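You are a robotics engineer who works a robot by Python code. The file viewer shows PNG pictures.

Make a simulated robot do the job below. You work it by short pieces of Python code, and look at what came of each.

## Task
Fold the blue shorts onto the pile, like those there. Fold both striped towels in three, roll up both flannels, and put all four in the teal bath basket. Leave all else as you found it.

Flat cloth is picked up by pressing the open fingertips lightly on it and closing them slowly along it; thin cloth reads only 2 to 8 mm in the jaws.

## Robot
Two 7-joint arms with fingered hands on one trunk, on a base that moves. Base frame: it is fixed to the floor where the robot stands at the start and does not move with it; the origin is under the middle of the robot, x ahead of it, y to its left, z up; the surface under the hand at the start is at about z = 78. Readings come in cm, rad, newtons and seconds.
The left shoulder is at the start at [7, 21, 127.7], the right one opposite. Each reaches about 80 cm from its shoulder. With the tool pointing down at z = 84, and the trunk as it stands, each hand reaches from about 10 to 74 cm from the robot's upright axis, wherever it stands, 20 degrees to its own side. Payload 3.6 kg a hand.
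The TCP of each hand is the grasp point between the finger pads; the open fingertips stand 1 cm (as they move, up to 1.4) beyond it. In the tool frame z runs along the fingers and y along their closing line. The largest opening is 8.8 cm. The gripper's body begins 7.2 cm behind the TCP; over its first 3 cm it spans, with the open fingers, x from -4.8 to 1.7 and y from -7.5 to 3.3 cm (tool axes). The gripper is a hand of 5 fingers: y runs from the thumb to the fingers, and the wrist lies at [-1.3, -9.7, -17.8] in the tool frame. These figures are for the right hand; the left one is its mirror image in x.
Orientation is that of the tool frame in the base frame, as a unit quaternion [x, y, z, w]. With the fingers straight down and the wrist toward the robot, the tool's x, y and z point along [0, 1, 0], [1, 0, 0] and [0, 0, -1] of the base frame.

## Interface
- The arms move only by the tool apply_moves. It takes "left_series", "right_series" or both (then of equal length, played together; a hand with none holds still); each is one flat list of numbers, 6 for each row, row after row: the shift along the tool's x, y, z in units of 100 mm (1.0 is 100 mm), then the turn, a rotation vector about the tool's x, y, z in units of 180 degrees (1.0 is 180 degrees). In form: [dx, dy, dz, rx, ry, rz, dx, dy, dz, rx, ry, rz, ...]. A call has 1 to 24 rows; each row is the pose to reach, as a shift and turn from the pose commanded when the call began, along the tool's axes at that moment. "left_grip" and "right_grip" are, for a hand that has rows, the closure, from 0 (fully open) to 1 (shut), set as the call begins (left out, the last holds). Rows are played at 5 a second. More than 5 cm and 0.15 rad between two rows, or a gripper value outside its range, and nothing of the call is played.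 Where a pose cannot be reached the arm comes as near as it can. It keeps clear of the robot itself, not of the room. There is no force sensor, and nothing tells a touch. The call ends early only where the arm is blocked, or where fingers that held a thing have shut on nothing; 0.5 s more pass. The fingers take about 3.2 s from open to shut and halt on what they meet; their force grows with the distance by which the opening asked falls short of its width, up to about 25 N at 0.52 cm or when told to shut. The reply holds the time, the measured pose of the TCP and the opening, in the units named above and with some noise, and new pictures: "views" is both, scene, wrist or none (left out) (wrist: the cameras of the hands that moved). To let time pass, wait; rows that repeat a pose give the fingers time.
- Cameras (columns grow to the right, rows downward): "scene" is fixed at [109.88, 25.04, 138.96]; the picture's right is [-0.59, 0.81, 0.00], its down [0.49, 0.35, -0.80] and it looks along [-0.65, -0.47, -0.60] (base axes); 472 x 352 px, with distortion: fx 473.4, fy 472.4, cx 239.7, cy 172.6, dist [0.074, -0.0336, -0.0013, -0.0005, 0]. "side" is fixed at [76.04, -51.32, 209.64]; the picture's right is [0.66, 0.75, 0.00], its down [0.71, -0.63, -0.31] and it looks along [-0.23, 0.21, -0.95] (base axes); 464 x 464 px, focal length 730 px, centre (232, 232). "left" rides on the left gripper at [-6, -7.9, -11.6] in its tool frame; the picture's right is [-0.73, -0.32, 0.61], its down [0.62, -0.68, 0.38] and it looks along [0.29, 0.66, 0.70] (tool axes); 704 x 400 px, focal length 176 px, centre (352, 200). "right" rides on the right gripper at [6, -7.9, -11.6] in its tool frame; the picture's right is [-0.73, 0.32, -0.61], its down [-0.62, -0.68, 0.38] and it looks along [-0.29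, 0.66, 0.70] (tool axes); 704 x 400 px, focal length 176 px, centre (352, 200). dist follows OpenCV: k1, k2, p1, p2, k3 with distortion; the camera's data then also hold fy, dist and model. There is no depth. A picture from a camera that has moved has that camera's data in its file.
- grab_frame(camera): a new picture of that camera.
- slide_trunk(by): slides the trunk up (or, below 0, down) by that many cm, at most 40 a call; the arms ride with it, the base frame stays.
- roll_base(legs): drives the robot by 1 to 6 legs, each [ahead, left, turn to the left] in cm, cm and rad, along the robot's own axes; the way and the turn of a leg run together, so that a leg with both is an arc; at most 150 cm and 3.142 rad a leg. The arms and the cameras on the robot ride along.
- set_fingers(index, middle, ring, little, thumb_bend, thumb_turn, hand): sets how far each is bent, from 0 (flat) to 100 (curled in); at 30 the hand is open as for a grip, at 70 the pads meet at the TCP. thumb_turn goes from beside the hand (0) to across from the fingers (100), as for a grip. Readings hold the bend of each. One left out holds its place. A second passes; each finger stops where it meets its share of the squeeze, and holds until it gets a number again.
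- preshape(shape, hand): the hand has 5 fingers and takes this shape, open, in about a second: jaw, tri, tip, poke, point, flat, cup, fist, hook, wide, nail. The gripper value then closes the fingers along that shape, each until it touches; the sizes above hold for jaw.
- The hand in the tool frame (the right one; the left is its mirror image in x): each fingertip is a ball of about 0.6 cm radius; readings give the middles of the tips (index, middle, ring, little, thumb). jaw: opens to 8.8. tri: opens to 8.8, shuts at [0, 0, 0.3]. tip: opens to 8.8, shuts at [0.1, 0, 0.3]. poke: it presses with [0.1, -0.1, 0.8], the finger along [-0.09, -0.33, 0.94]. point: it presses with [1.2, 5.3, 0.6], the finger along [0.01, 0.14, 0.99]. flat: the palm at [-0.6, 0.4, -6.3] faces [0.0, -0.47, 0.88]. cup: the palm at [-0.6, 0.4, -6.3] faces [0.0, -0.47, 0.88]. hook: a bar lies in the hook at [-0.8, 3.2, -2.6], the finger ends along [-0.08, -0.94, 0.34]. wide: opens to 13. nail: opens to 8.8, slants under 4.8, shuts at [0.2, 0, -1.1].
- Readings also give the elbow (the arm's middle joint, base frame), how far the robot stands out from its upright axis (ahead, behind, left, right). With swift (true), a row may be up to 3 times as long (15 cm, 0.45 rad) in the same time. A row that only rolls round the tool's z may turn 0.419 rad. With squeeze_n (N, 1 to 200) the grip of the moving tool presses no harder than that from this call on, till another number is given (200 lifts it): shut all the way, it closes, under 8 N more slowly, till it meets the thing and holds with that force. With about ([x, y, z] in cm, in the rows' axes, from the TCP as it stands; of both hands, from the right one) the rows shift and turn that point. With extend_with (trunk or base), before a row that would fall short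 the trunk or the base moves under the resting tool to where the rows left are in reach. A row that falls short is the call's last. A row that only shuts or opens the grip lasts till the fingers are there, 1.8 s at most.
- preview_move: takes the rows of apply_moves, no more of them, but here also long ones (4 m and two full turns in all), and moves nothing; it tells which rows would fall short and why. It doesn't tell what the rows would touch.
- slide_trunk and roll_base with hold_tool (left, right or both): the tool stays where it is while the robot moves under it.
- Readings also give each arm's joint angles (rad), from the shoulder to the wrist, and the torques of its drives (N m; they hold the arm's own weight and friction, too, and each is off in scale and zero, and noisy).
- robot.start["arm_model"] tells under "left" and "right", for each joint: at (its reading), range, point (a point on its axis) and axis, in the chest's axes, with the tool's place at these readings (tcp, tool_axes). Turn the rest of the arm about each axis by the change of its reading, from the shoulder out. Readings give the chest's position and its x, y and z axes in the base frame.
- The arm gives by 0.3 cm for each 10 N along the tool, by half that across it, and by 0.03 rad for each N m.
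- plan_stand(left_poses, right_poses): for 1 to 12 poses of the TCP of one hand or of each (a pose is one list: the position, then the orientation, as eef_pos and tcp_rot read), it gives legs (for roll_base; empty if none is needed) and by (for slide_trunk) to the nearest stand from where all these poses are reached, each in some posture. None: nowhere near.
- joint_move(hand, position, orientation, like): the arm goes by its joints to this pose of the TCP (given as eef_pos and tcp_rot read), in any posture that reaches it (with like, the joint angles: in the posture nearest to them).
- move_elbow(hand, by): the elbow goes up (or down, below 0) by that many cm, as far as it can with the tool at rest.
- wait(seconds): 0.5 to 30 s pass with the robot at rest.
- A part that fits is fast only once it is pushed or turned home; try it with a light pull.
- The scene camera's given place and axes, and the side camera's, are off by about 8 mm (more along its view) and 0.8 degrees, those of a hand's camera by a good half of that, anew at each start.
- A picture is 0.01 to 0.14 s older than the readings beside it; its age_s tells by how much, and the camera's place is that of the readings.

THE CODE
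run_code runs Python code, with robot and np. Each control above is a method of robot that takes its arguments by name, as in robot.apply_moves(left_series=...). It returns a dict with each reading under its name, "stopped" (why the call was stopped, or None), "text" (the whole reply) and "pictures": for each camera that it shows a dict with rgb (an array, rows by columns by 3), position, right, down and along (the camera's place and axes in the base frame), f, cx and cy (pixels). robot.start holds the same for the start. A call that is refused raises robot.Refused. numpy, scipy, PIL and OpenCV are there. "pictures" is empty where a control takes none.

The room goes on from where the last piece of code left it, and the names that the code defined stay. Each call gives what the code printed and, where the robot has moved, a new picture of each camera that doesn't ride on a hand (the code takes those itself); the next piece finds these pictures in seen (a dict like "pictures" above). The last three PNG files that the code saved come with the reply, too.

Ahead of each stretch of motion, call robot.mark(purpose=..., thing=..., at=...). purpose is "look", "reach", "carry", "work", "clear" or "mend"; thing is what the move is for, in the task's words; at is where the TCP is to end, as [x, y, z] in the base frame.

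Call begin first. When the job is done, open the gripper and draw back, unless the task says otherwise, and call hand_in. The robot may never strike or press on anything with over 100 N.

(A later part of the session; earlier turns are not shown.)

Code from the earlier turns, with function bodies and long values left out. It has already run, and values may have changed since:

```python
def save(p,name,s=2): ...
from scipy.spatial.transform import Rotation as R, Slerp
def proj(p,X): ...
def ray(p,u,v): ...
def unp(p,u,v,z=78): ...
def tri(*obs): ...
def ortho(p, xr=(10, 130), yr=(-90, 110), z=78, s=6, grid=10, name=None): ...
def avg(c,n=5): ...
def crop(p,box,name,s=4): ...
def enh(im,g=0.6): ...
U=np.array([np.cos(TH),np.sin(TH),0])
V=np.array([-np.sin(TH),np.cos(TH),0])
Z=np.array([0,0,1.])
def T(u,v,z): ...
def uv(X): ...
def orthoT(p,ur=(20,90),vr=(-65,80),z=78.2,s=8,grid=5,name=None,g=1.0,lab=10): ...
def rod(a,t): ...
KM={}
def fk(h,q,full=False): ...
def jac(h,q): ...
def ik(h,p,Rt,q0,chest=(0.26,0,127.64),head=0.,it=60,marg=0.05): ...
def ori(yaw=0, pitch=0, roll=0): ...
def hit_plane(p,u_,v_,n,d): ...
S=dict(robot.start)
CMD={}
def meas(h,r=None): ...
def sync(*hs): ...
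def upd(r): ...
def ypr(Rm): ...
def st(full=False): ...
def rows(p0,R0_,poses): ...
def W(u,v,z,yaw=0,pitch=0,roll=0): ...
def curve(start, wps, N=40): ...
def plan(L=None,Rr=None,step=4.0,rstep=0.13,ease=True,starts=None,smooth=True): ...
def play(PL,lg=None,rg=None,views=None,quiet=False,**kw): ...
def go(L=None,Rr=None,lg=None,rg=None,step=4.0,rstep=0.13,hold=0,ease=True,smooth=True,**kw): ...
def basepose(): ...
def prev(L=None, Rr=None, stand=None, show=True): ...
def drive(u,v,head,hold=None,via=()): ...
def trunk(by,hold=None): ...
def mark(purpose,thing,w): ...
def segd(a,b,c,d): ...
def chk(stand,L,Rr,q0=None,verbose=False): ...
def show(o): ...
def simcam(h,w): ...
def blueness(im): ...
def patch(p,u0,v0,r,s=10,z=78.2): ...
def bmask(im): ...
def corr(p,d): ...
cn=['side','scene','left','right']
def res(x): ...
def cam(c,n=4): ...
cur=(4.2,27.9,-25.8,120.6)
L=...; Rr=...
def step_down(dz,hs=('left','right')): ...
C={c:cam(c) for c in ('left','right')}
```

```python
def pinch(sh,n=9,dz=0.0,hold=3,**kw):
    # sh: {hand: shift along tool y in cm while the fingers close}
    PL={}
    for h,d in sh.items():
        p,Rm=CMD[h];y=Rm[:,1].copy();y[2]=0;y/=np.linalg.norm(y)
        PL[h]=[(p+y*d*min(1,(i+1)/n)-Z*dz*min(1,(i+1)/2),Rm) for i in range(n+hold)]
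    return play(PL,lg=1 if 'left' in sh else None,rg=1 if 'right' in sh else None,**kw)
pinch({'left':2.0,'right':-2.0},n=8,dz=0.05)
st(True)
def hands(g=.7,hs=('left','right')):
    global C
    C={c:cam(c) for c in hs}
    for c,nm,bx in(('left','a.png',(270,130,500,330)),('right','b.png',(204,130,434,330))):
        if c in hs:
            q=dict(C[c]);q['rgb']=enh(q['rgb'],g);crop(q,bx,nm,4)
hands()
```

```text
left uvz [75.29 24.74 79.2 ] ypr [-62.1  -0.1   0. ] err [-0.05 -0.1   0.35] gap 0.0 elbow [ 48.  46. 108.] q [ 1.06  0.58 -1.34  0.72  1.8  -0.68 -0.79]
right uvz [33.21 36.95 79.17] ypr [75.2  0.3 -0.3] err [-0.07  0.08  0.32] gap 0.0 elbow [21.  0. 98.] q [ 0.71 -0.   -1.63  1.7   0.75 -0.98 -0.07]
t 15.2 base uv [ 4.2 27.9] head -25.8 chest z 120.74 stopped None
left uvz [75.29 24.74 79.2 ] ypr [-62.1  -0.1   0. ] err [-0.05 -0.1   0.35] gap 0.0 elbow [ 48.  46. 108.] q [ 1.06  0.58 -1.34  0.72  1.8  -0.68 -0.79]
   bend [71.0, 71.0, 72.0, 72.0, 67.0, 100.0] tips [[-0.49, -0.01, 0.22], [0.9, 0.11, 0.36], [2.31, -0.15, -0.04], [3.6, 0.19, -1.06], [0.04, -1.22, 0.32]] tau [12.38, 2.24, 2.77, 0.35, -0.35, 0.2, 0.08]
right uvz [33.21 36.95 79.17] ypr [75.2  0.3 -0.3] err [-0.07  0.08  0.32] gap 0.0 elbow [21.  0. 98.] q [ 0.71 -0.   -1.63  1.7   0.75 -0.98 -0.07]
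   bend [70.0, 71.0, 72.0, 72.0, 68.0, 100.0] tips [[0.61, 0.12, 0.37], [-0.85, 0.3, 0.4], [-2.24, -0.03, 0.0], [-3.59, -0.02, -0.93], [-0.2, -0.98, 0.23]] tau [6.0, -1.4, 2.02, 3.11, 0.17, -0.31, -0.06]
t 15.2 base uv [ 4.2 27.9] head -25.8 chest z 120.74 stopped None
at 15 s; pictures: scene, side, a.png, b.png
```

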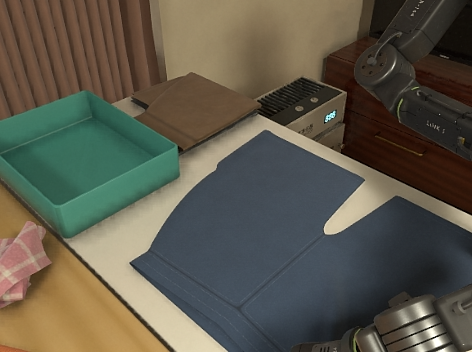

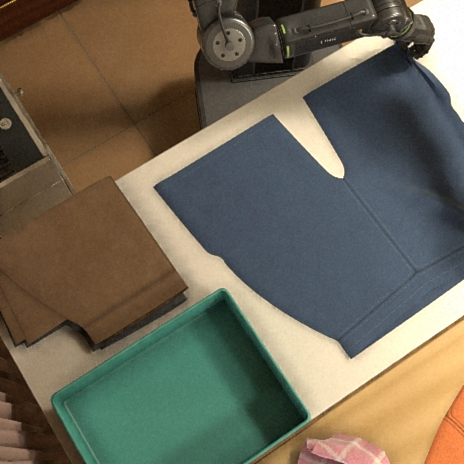

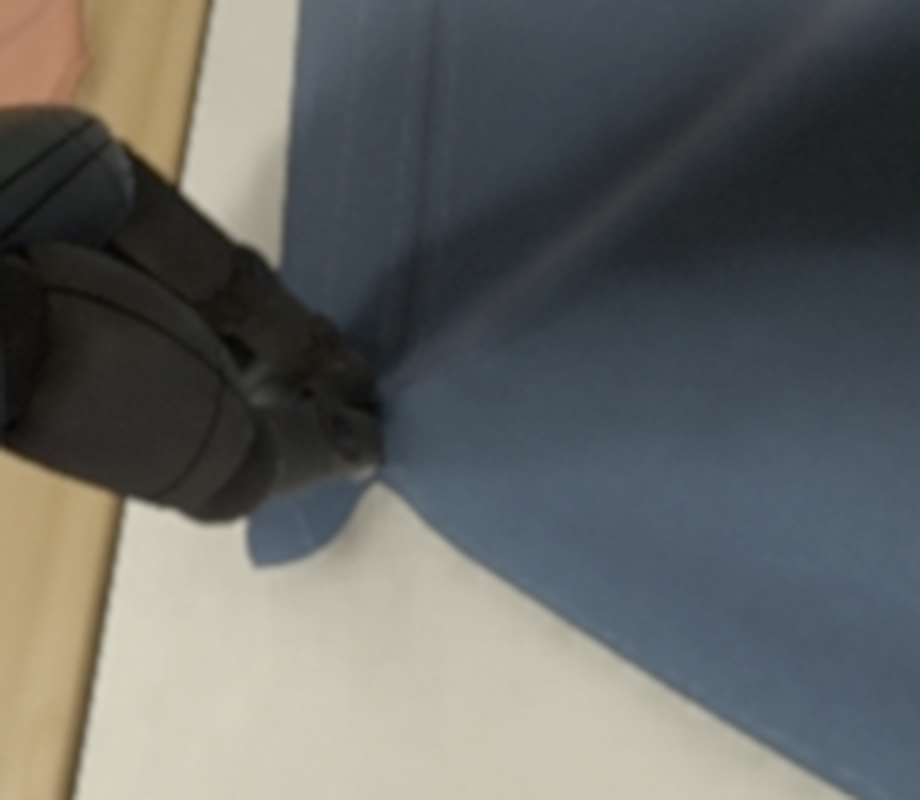

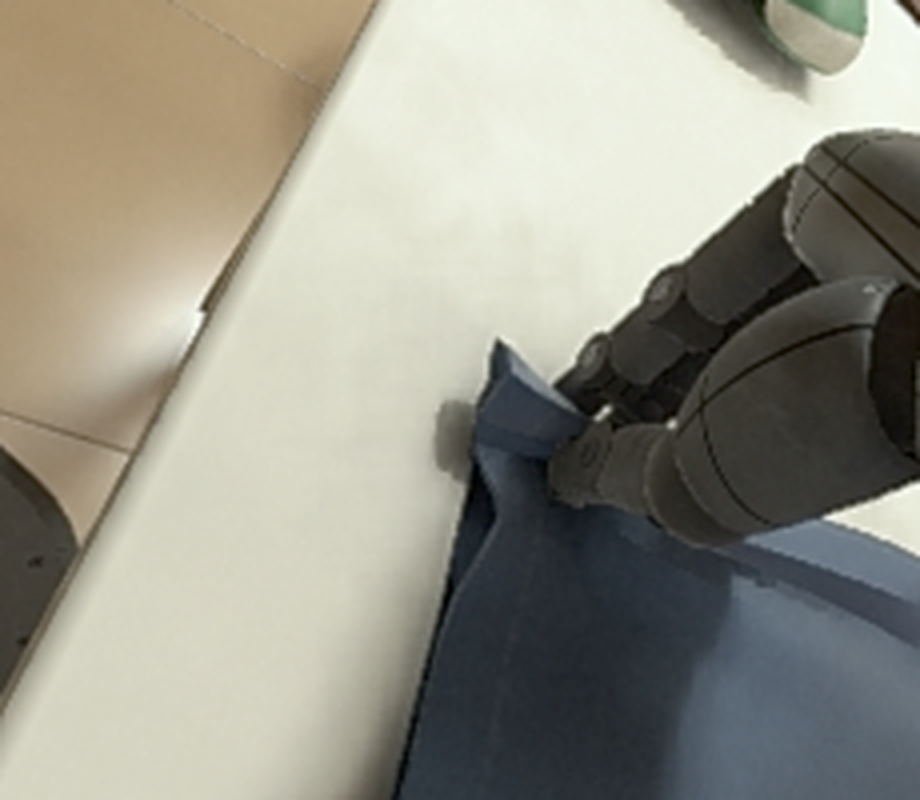

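```python
mark('work','blue shorts',W(75.2,-8,80.5))
go([W(75.2,22.5,85,-62)],[W(33.4,33,87.5,74)],step=3)
hands();save(C['right'],'c.png')
```

```text
left uvz [75.2  22.39 85.07] ypr [-62.1  -0.1  -0.1] err [-0.   -0.11  0.07] gap 0.0 elbow [ 49.  48. 111.] q [ 1.19  0.65 -1.44  0.93  1.71 -0.71 -0.53]
right uvz [33.34 33.01 87.47] ypr [74.1  0.1 -0.1] err [-0.06  0.01 -0.03] gap 0.0 elbow [ 22.  -4. 100.] q [ 0.83  0.09 -1.51  1.97  0.85 -1.17  0.02]
t 17.1 base uv [ 4.2 27.9] head -25.8 chest z 120.71 stopped None
at 18 s; pictures: scene, side, a.png, b.png, c.png
```

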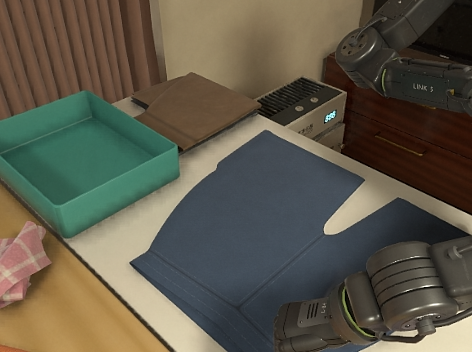

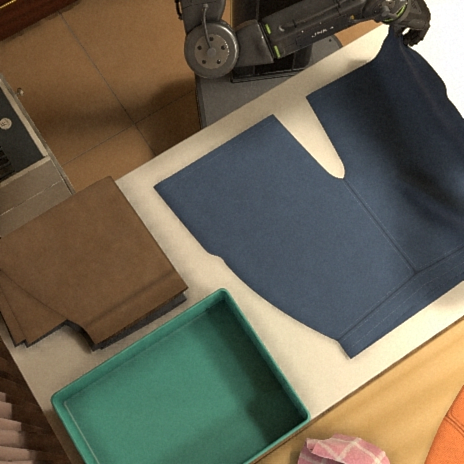

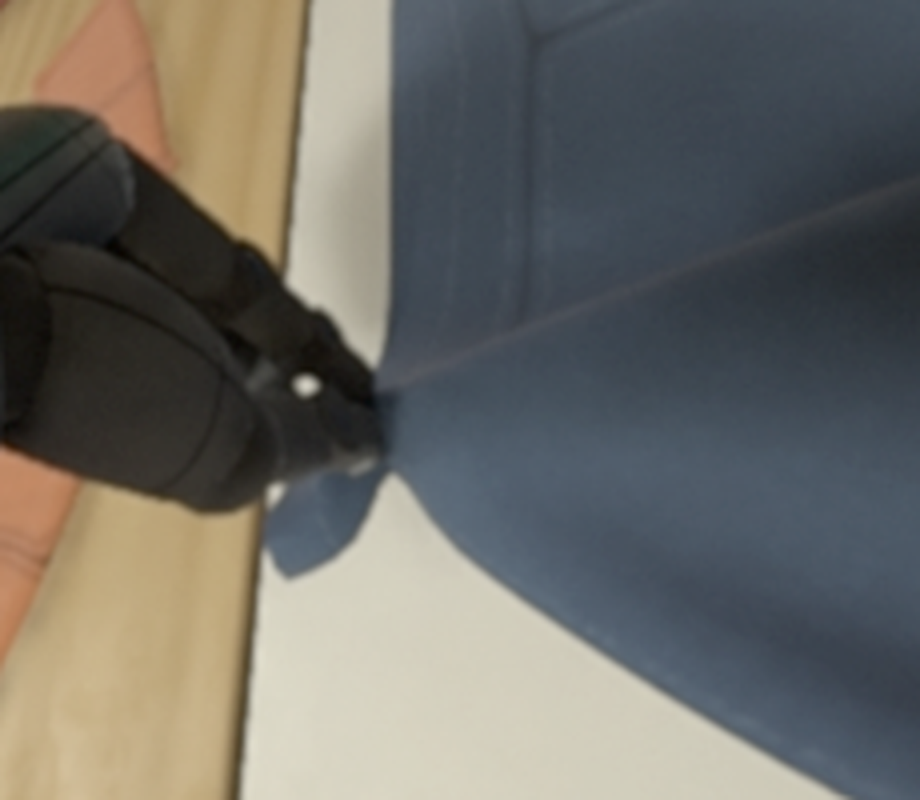

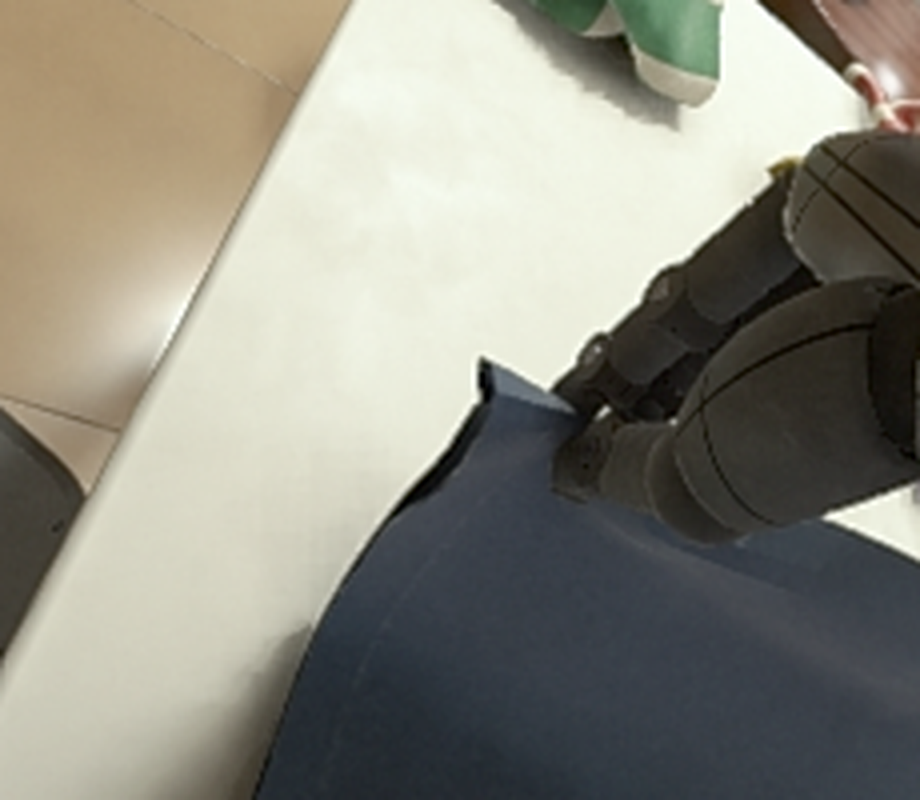

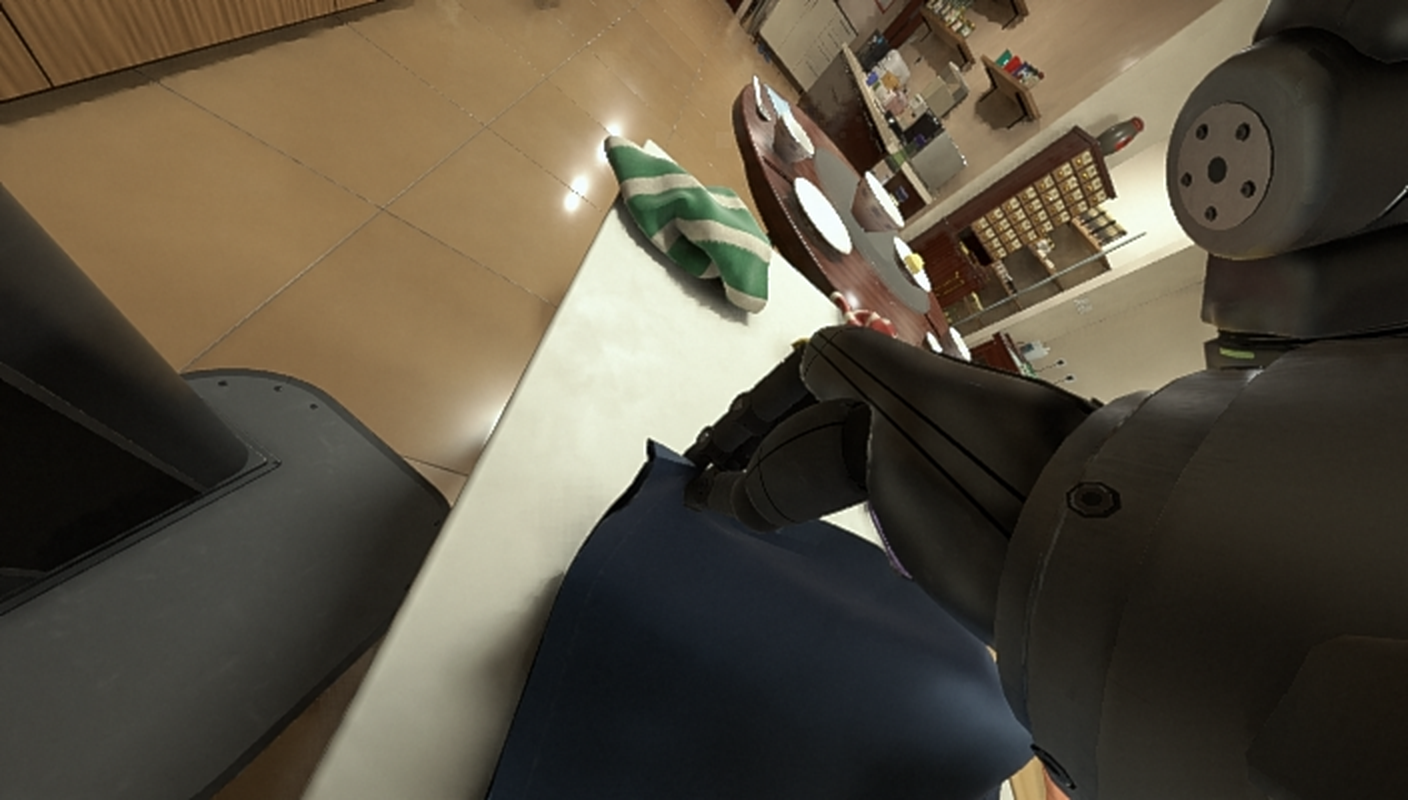

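```python
go([W(74.7,20,89,-60)],[W(33.0,21,101,70)],step=3.5)
drive(5.4,5.9,-25.8)
C={c:cam(c) for c in cn}
save(C['left'],'a.png',1.6);save(C['right'],'b.png',1.6)
orthoT(C['side'],(20,85),(-35,35),s=14,name='c.png',z=78.4);
```

```text
left uvz [74.68 19.91 89.08] ypr [-60.3  -0.   -0.2] err [-0.02 -0.09  0.08] gap 0.0 elbow [ 49.  48. 113.] q [ 1.27  0.66 -1.48  1.04  1.62 -0.74 -0.33]
right uvz [ 32.96  20.97 100.94] ypr [70.1  0.1 -0.1] err [-0.04 -0.03 -0.06] gap 0.0 elbow [ 22. -16. 112.] q [ 1.24  0.45 -1.35  2.31  1.31 -1.18  0.14]
t 19.6 base uv [ 4.2 27.9] head -25.8 chest z 120.71 stopped None
left uvz [75.92 -1.6  89.07] ypr [-60.2  -0.2  -0.2] err [0. 0. 0.] gap 0.0 elbow [ 51.  27. 113.] q [ 1.27  0.66 -1.48  1.04  1.62 -0.74 -0.33]
right uvz [ 34.23  -0.58 100.95] ypr [70.1  0.2  0.1] err [0. 0. 0.] gap 0.0 elbow [ 23. -37. 112.] q [ 1.25  0.45 -1.35  2.31  1.31 -1.18  0.14]
t 21.8 base uv [5.7 6.7] head -25.7 chest z 120.71 stopped None
at 23 s; pictures: scene, side, a.png, b.png, c.png
```

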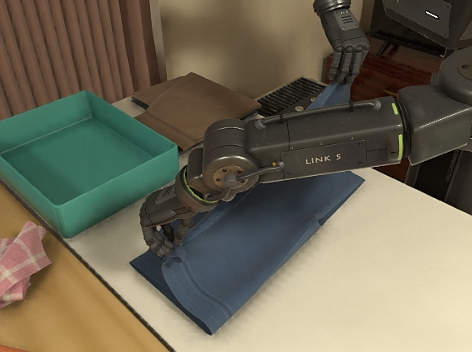

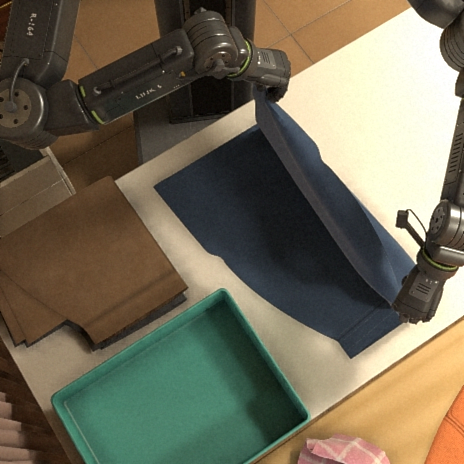

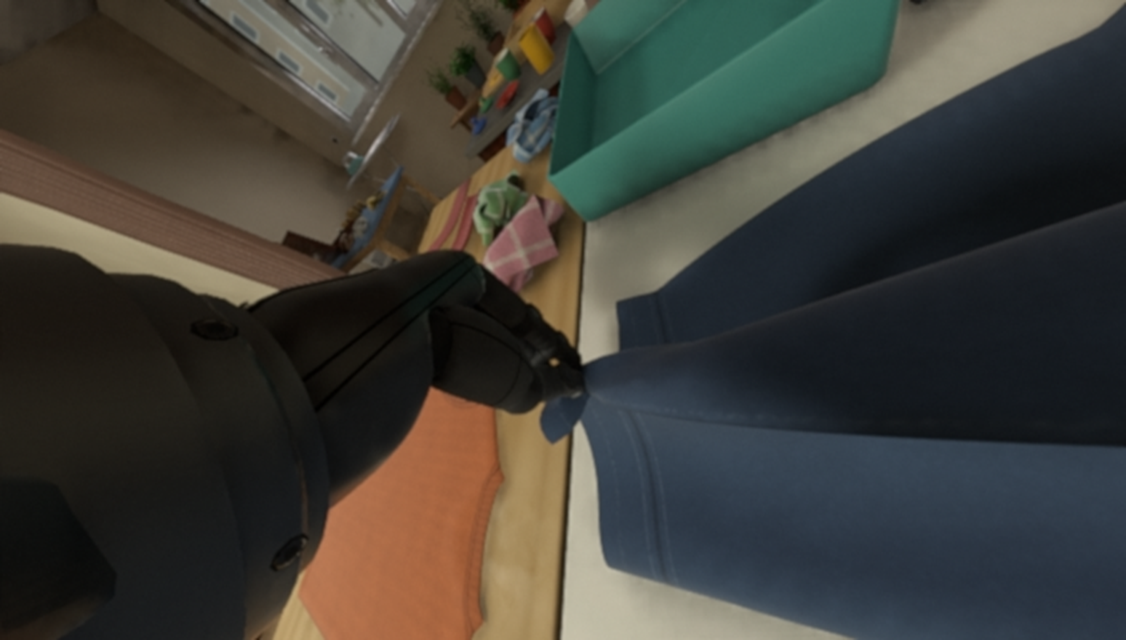

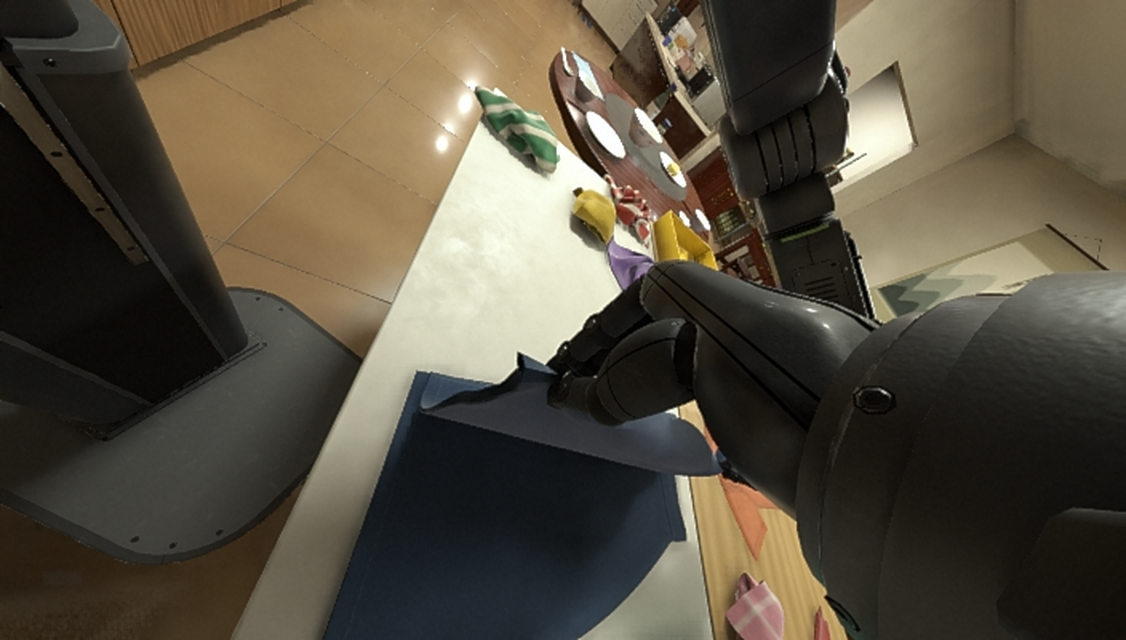

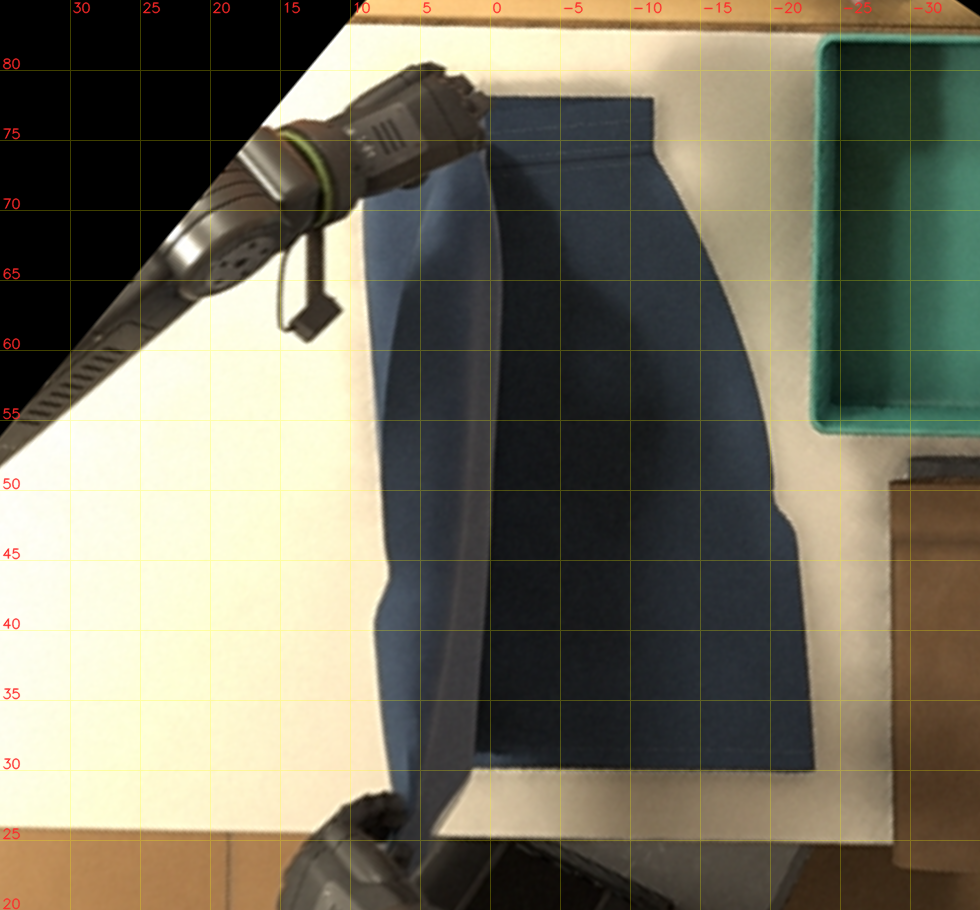

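```python
L=[W(75.4,-5.5,85,-62,-8),W(75.2,-8,81.0,-65,-15)];Rr=[W(33.8,-12,92,75,15),W(33.5,-19,81.3,82,35)]
print(chk((5.7,6.7,-25.7,120.7),L,Rr));t=prev(L,Rr)
print(chk((5.7,6.7,-25.7,114),L,Rr));t=prev(L,Rr,(5.7,6.7,-25.7,114))
```

```text
[{'left': (np.float64(0.0), 59, 6, np.float64(0.55)), 'right': (np.float64(0.0), 34, 4, np.float64(0.37)), 'd': 38}, {'left': (np.float64(42.2), 60, 2, np.float64(0.05)), 'right': (np.float64(0.0), 48, 6, np.float64(0.26)), 'd': 35}]
left hand would fall short: row 2 (row 2: the arm is stretched; short by 2.7 cm and 0.087 rad; the last pose is in reach with the trunk moved by -10.0 cm; with extend_with the robot looks for a place from which the rows are in reach)
[{'left': (np.float64(0.0), 57, 6, np.float64(0.46)), 'right': (np.float64(0.0), 32, 4, np.float64(0.28)), 'd': 38}, {'left': (np.float64(1.0), 60, 4, np.float64(0.05)), 'right': (np.float64(0.0), 44, 6, np.float64(0.29)), 'd': 40}]
left hand would fall short: row 2 (row 2: the arm is stretched; short by 0.3 cm and 0.0 rad; the last pose is in reach with the trunk moved by -5.0 cm; with extend_with the robot looks for a place from which the rows are in reach)
at 23 s; pictures: scene, side
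```

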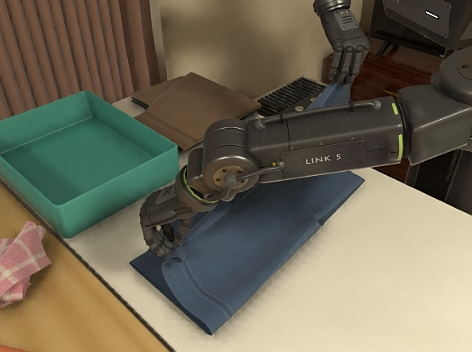

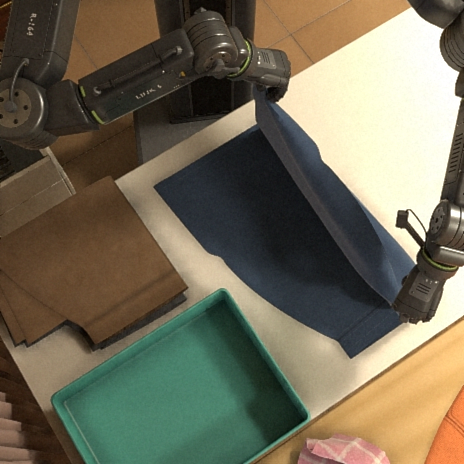

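```python
L=[W(75.4,-5.5,83,-60,-4,8),W(75.2,-8,81.0,-60,-7,14)];Rr=[W(33.8,-12,90,75,15),W(33.5,-19,81.3,82,35)]
t=prev(L,Rr,(5.7,6.7,-25.7,115.7))
if 'every row' in t:
    trunk(-5)
    go(L,Rr,step=4.5)
    C={c:cam(c) for c in cn}
    save(C['left'],'a.png',1.6);save(C['right'],'b.png',1.6)
    orthoT(C['side'],(20,85),(-35,35),s=14,name='c.png',z=78.6);
```

```text
every row is in reach
left uvz [75.91 -1.46 84.13] ypr [-60.2  -0.   -0.2] err [0. 0. 0.] gap 0.0 elbow [ 51.  27. 108.] q [ 1.28  0.66 -1.48  1.04  1.62 -0.74 -0.33]
right uvz [34.28 -0.44 96.01] ypr [70.1  0.1 -0.1] err [0. 0. 0.] gap 0.0 elbow [ 23. -37. 107.] q [ 1.25  0.44 -1.35  2.31  1.31 -1.18  0.14]
t 23.9 base uv [5.7 6.7] head -25.7 chest z 115.67 stopped None
left uvz [75.18 -7.99 80.9 ] ypr [-59.9  -6.9  14.1] err [-0.02  0.01 -0.1 ] gap 0.0 elbow [ 51.  19. 108.] q [ 1.32  0.4  -1.65  0.92  1.25 -0.75 -0.03]
right uvz [ 33.45 -19.04  81.26] ypr [82.  35.   0.2] err [-0.05 -0.04 -0.04] gap 0.0 elbow [  4. -42.  99.] q [ 0.6   0.92 -1.08  1.68  2.32 -1.13 -1.71]
t 26.8 base uv [5.7 6.7] head -25.7 chest z 115.7 stopped None
at 27 s; pictures: scene, side, a.png, b.png, c.png
```

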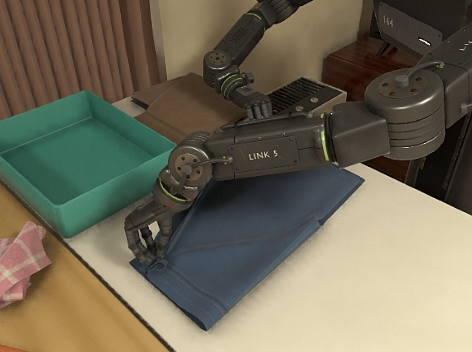

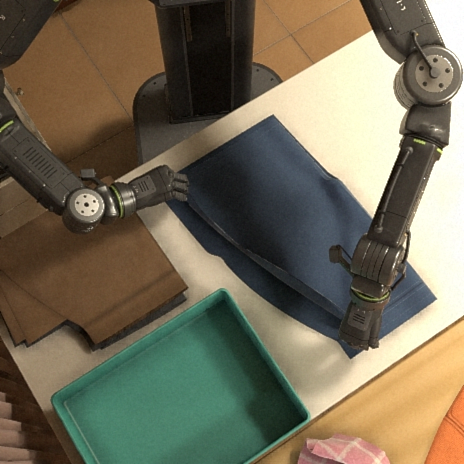

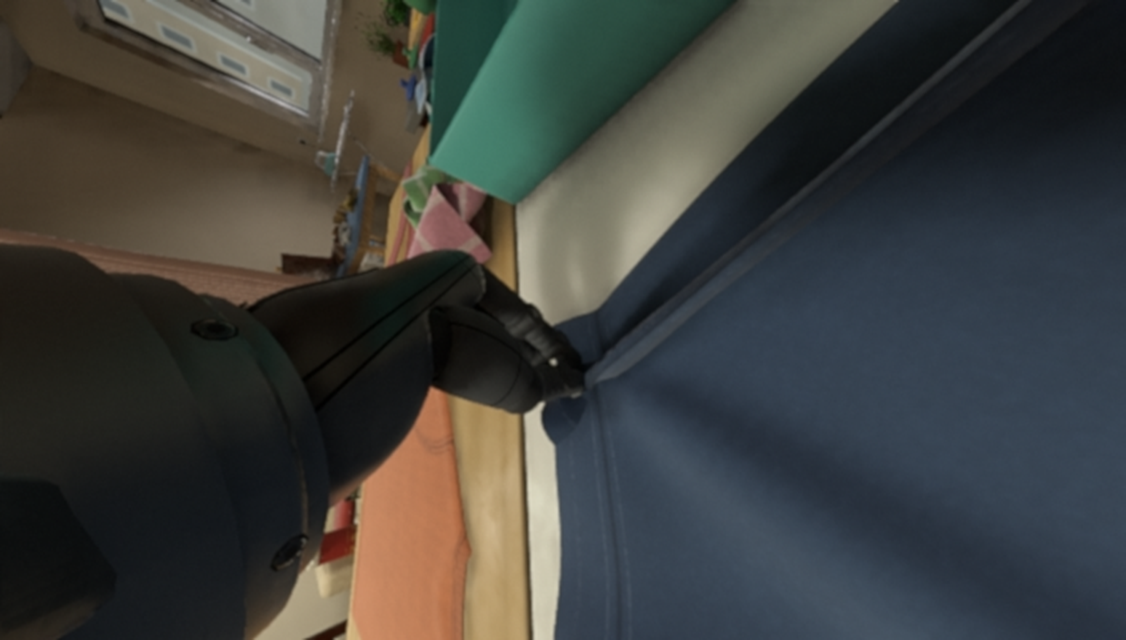

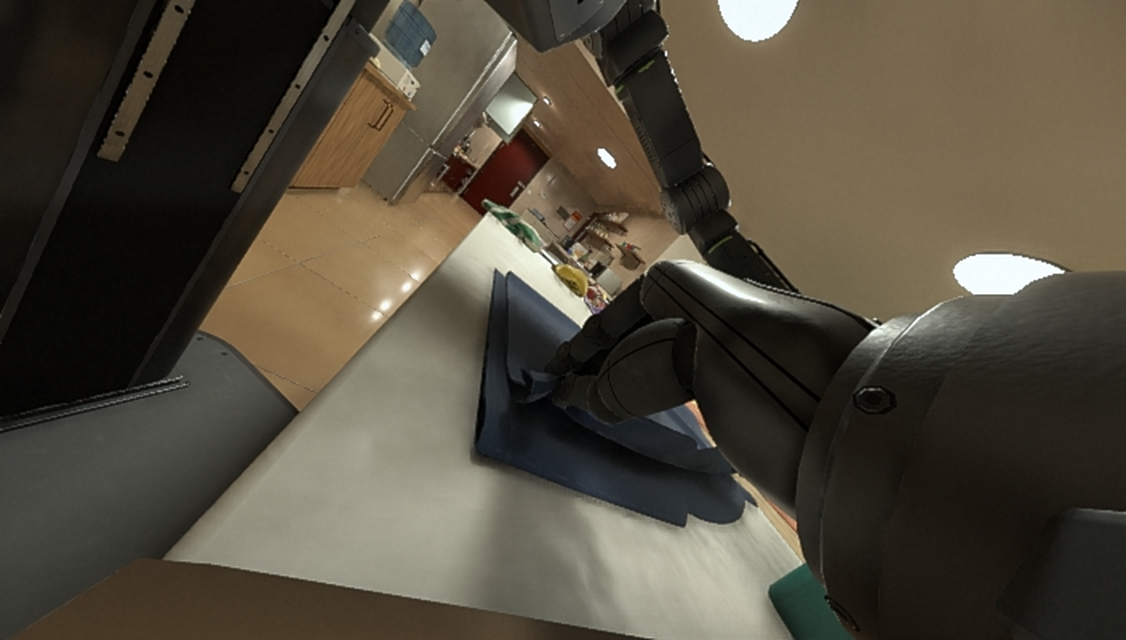

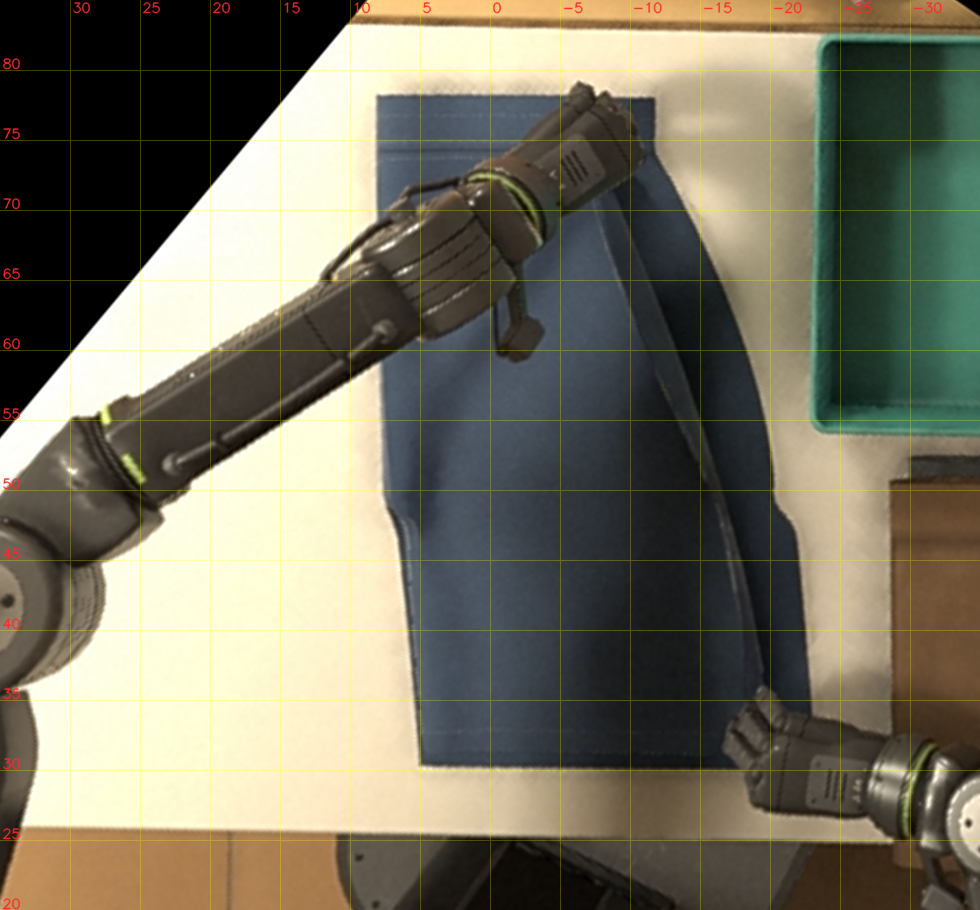

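```python
mark('clear','blue shorts',W(72,-9,90))
go([W(75.2,-8.6,81.2,-60,-7,14)],[W(33.5,-19.6,82,82,35)],lg=0.6,rg=0.6,step=.15,ease=False)
go([W(75.2,-10,84.5,-58,-4,12),W(68,-5,92,-45,0,4)],[W(33.5,-22,85,78,30),W(35,-24,92,50,15)])
C={c:cam(c) for c in cn}
save(C['left'],'a.png',1.6);save(C['right'],'b.png',1.6)
orthoT(C['side'],(20,85),(-35,35),s=14,name='c.png',z=78.8);
```

```text
left uvz [75.2  -8.55 81.03] ypr [-59.8  -6.9  14.1] err [-0.    0.05 -0.17] gap 3.62 elbow [ 50.  18. 108.] q [ 1.32  0.39 -1.65  0.9   1.25 -0.75 -0.04]
right uvz [ 33.44 -19.64  81.86] ypr [82.  35.   0.2] err [-0.06 -0.04 -0.14] gap 3.68 elbow [  4. -42. 100.] q [ 0.63  0.94 -1.1   1.69  2.35 -1.13 -1.72]
t 28.8 base uv [5.7 6.7] head -25.7 chest z 115.61 stopped None
left uvz [67.93 -4.96 91.89] ypr [-45.    0.2   4.1] err [-0.07  0.04 -0.11] gap 3.63 elbow [ 51.  29. 114.] q [ 1.48  0.77 -1.64  1.63  1.04 -0.95  0.69]
right uvz [ 35.   -24.06  91.93] ypr [50.1 15.1 -0.1] err [-0.   -0.06 -0.07] gap 3.68 elbow [ -1. -45. 109.] q [ 0.88  1.26 -1.12  2.19  1.8  -0.72 -0.68]
t 30.9 base uv [5.7 6.7] head -25.7 chest z 115.85 stopped None
at 31 s; pictures: scene, side, a.png, b.png, c.png
```

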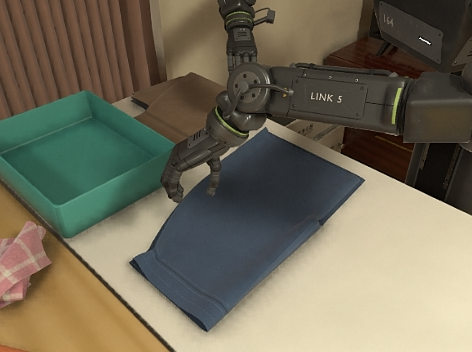

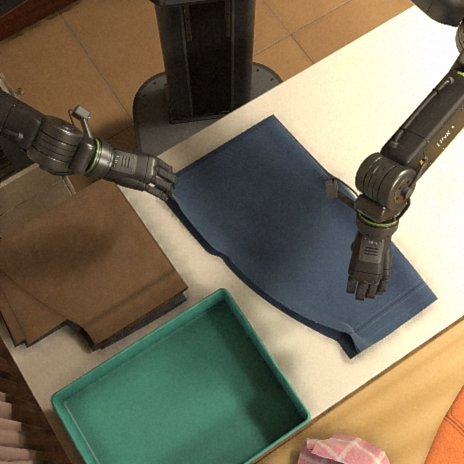

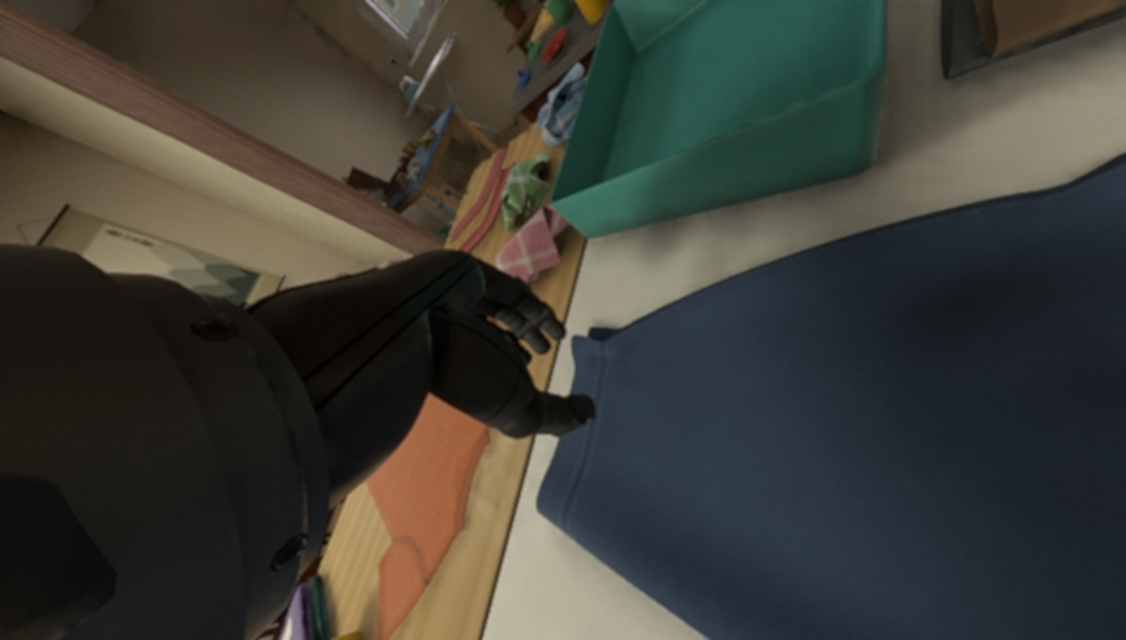

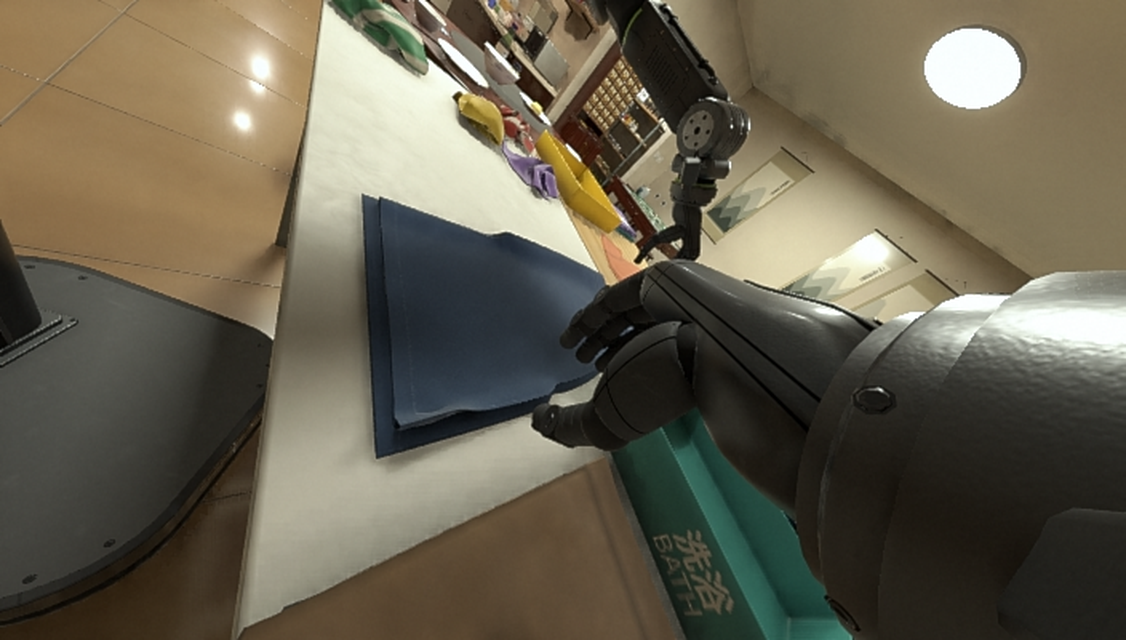

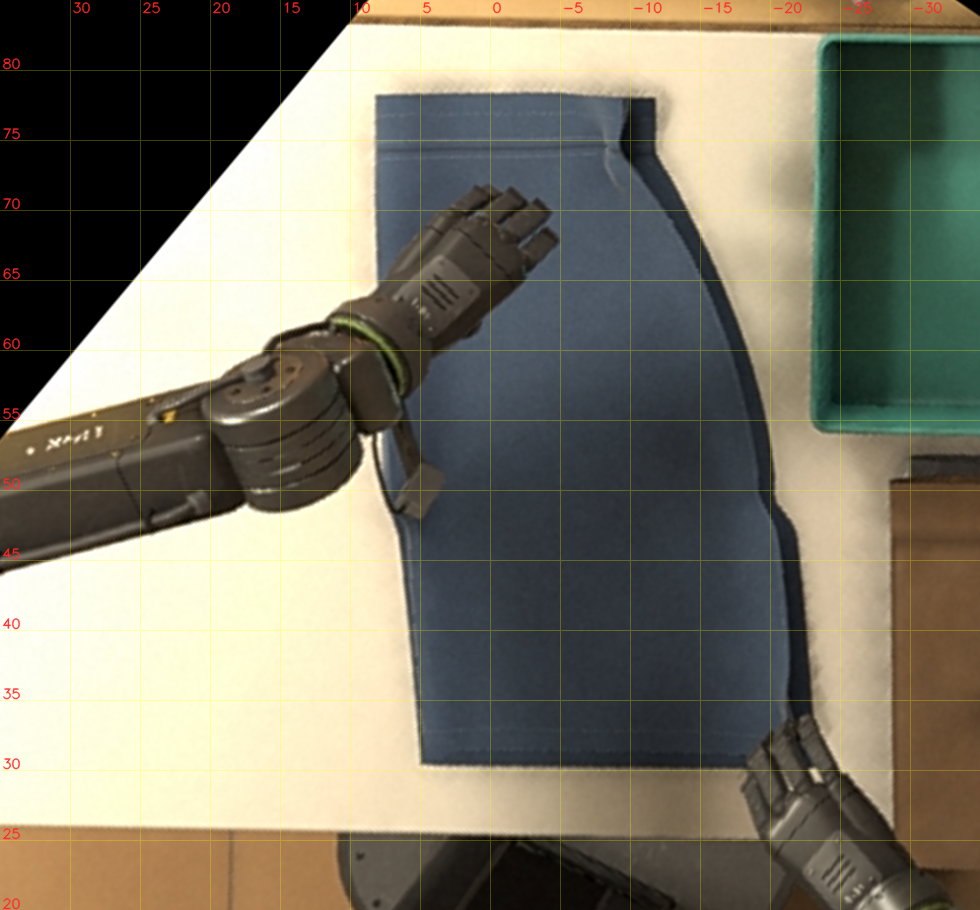

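```python
def tilt(yaw,tu=0,tv=0):
    # hand with this yaw, then leaned in the table's axes: tips toward +u by tu, toward +v by tv (deg)
    return R.from_rotvec(np.radians(-tu*V+tv*U)).as_matrix()@ori(yaw)
def Wt(u,v,z,yaw=0,tu=0,tv=0): return (T(u,v,z),tilt(yaw,tu,tv))
import itertools
resu=[]
for u0,hd,cz,yl in itertools.product([-24,-18,-12],[-20,-32,-45],[116,126],[0,-15]):
    stand=(u0,-3,hd,cz)
    L=[Wt(51,-32,107,yl,30),Wt(44,-32,99,yl,35),Wt(27,-32,82,yl,40),Wt(21,-32,83,yl,40)]
    Rr=[Wt(51,-54,107,0,30),Wt(44,-54,99,0,35),Wt(27,-54,82,0,40),Wt(21,-54,83,0,40)]
    o=chk(stand,L,Rr)
    e=max(max(x['left'][0],x['right'][0]) for x in o);m=min(min(x['left'][3],x['right'][3]) for x in o);dm=max(max(x['left'][1],x['right'][1]) for x in o)
    resu.append((e,-m,dm,min(x['d'] for x in o),stand,yl))
for r_ in sorted(resu,key=lambda a:(a[0]>0.2,a[1]))[:12]:print(r_)
```

```text
(np.float64(2.7), np.float64(-0.06), 60, 22, (-18, -3, -20, 126), -15)
(np.float64(131.9), np.float64(-0.05), 60, 22, (-24, -3, -20, 116), 0)
(np.float64(131.1), np.float64(-0.05), 60, 22, (-24, -3, -20, 116), -15)
(np.float64(127.8), np.float64(-0.05), 60, 22, (-24, -3, -20, 126), 0)
(np.float64(125.3), np.float64(-0.05), 60, 22, (-24, -3, -20, 126), -15)
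(np.float64(137.9), np.float64(-0.05), 60, 22, (-24, -3, -32, 116), 0)
(np.float64(137.9), np.float64(-0.05), 60, 22, (-24, -3, -32, 116), -15)
(np.float64(126.2), np.float64(-0.05), 60, 22, (-24, -3, -32, 126), 0)
(np.float64(126.2), np.float64(-0.05), 60, 22, (-24, -3, -32, 126), -15)
(np.float64(139.4), np.float64(-0.05), 60, 21, (-24, -3, -45, 116), 0)
(np.float64(139.4), np.float64(-0.05), 60, 22, (-24, -3, -45, 116), -15)
(np.float64(70.0), np.float64(-0.05), 60, 14, (-24, -3, -45, 126), 0)
at 31 s; pictures: none, as the robot has not moved
```

```python
def ik(h,p,Rt,q0,chest=(0.26,0,127.64),head=0.,it=45,marg=0.04):
    Rc=rod(Z,head);pc=Rc.T@(np.asarray(p)-np.asarray(chest));Rg=Rc.T@Rt
    q=np.array(q0,float);rg=KM[h]['rg'];lo=rg[:,0]+marg;hi=rg[:,1]-marg;lo[3]=0.35;mid=(lo+hi)/2;hw=(hi-lo)/2
    for i in range(it):
        pp,RR,pts,axs=fk(h,q,True)
        J=np.vstack([np.cross(axs,pp-pts).T,30*axs.T])
        e=np.r_[pc-pp,30*R.from_matrix(Rg@RR.T).as_rotvec()]
        n=np.linalg.norm(e)
        if n<0.03 and i>12: break
        if n>8:e*=8/n
        g=-0.15*((q-mid)/hw)**5*(i<it-15)
        act=np.ones(7)
        for k in range(3):
            Ja=J*act;Ji=Ja.T@np.linalg.inv(Ja@Ja.T+4.0*np.eye(6))
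            dq=(Ji@e+(np.eye(7)-Ji@Ja)@(g*act))*act
            bad=((q<=lo+1e-6)&(dq<0))|((q>=hi-1e-6)&(dq>0))
            if not bad.any():break
            act[bad]=0
        dq*=min(1,0.3/(np.abs(dq).max()+1e-9))
        q=np.clip(q+dq,lo,hi)
    pp,RR,pts,axs=fk(h,q,True)
    err=np.linalg.norm(np.r_[pc-pp,30*R.from_matrix(Rg@RR.T).as_rotvec()])
    return q,err,(Rc@pts.T).T+np.asarray(chest)
Q0={h:KM[h]['at'] for h in KM}
def score(stand,L,Rr):
    o=chk(stand,L,Rr,Q0);hs=[h for h in('left','right') if h in o[0]]
    return (float(max(x[h][0] for x in o for h in hs)),float(min(x[h][3] for x in o for h in hs)),max(x[h][1] for x in o for h in hs),min(x.get('d',99) for x in o))
resu=[]
for u0,hd,cz,yl in itertools.product([-18,-13,-8],[-15,-25,-35],[114,122],[0,-15]):
    stand=(u0,-3,hd,cz)
    L=[Wt(51,-32,107,yl,35),Wt(44,-32,99,yl,35),Wt(27,-32,82,yl,35),Wt(22,-32,84,yl,35)]
    Rr=[Wt(51,-54,107,0,35),Wt(44,-54,99,0,35),Wt(27,-54,82,0,35),Wt(22,-54,84,0,35)]
    resu.append((score(stand,L,Rr),stand,yl))
for r_ in sorted(resu,key=lambda a:(round(a[0][0]),-a[0][1]))[:12]:print(r_)
```

```text
((0.0, 0.04, 59, 22), (-18, -3, -15, 122), -15)
((0.0, 0.04, 56, 22), (-13, -3, -15, 122), -15)
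((0.8, 0.04, 54, 22), (-8, -3, -15, 122), -15)
((2.0, 0.04, 59, 22), (-18, -3, -15, 122), 0)
((1.9, 0.04, 60, 22), (-18, -3, -25, 122), -15)
((2.8, 0.04, 58, 22), (-13, -3, -15, 122), 0)
((3.6, 0.04, 55, 22), (-8, -3, -15, 122), 0)
((5.0, 0.04, 60, 22), (-18, -3, -35, 114), -15)
((5.7, 0.04, 60, 22), (-18, -3, -25, 114), -15)
((6.3, 0.04, 60, 21), (-18, -3, -35, 114), 0)
((6.9, 0.04, 59, 22), (-18, -3, -15, 114), -15)
((7.1, 0.04, 60, 22), (-18, -3, -35, 122), -15)
at 31 s; pictures: none, as the robot has not moved
```

```python
resu=[]
for u0,hd,cz,yl in itertools.product([-16,-10],[-12,-22,-32],[120,128],[-20,-35]):
    stand=(u0,-4,hd,cz)
    L=[Wt(51,-32,107,yl,30),Wt(44,-32,99,yl,33),Wt(27,-32,82,yl,35),Wt(22,-32,84,yl,35)]
    Rr=[Wt(51,-54,107,0,30),Wt(44,-54,99,0,33),Wt(27,-54,82,0,35),Wt(22,-54,84,0,35)]
    resu.append((score(stand,L,Rr),stand,yl))
for r_ in sorted(resu,key=lambda a:(round(a[0][0]),-a[0][1]))[:10]:print(r_)
stand=(-12,-4,-20,126);yl=-25
L=[Wt(51,-32,107,yl,30),Wt(44,-32,99,yl,33),Wt(27,-32,82,yl,35),Wt(22,-32,84,yl,35)]
show(chk(stand,L,Rr,Q0,True));prev(L,Rr,stand)
```

```text
((0.1, 0.2, 60, 22), (-16, -4, -22, 128), -35)
((0.0, 0.14, 58, 22), (-16, -4, -12, 128), -35)
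((0.0, 0.14, 59, 22), (-16, -4, -22, 120), -35)
((0.1, 0.14, 60, 22), (-16, -4, -22, 128), -20)
((0.0, 0.14, 55, 22), (-10, -4, -12, 128), -35)
((0.0, 0.1, 58, 22), (-16, -4, -12, 120), -35)
((0.0, 0.1, 55, 22), (-10, -4, -22, 128), -35)
((0.0, 0.04, 58, 22), (-16, -4, -12, 120), -20)
((0.2, 0.04, 59, 22), (-16, -4, -12, 128), -20)
((0.0, 0.04, 54, 22), (-10, -4, -12, 120), -20)
    {'left': (0.0, 53.0, 6.0, 0.21, [30.0, 2.0, 121.0], [1.39, 0.05, -1.56, 1.18, 0.28, -1.21, 1.24]), 'right': (0.0, 56.0, 6.0, 0.81, [6.0, -48.0, 114.0], [1.05, 0.54, -0.7, 0.97, 1.17, -0.6, -0.32]), 'd': 22}
    {'left': (0.0, 51.0, 6.0, 0.05, [28.0, 2.0, 114.0], [1.19, 0.04, -1.61, 1.33, 0.0, -1.36, 1.39]), 'right': (0.0, 52.0, 6.0, 1.01, [-3.0, -50.0, 109.0], [0.72, 0.72, -0.66, 1.26, 1.18, -0.4, -0.28]), 'd': 22}
    {'left': (0.0, 53.0, 6.0, 0.17, [9.0, 2.0, 98.0], [0.34, -0.19, -1.24, 1.14, -0.98, -1.25, 1.34]), 'right': (0.0, 50.0, 6.0, 1.06, [-13.0, -52.0, 110.0], [0.43, 1.03, -1.14, 1.34, 1.11, 0.36, 0.02]), 'd': 22}
    {'left': (0.0, 52.0, 2.0, 0.14, [2.0, 2.0, 97.0], [0.11, -0.26, -1.1, 1.27, -1.23, -1.21, 1.2]), 'right': (0.0, 47.0, 4.0, 0.98, [-18.0, -54.0, 113.0], [0.26, 1.18, -1.04, 1.53, 1.21, 0.4, -0.09]), 'd': 22}
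left hand would fall short: row 4 (row 4: the arm would meet the robot's body; short by 4.7 cm and 0.0 rad; the last pose is in reach with the trunk moved by -45.0 cm; with extend_with the robot looks for a place from which the rows are in reach)
at 31 s; pictures: scene, side
```

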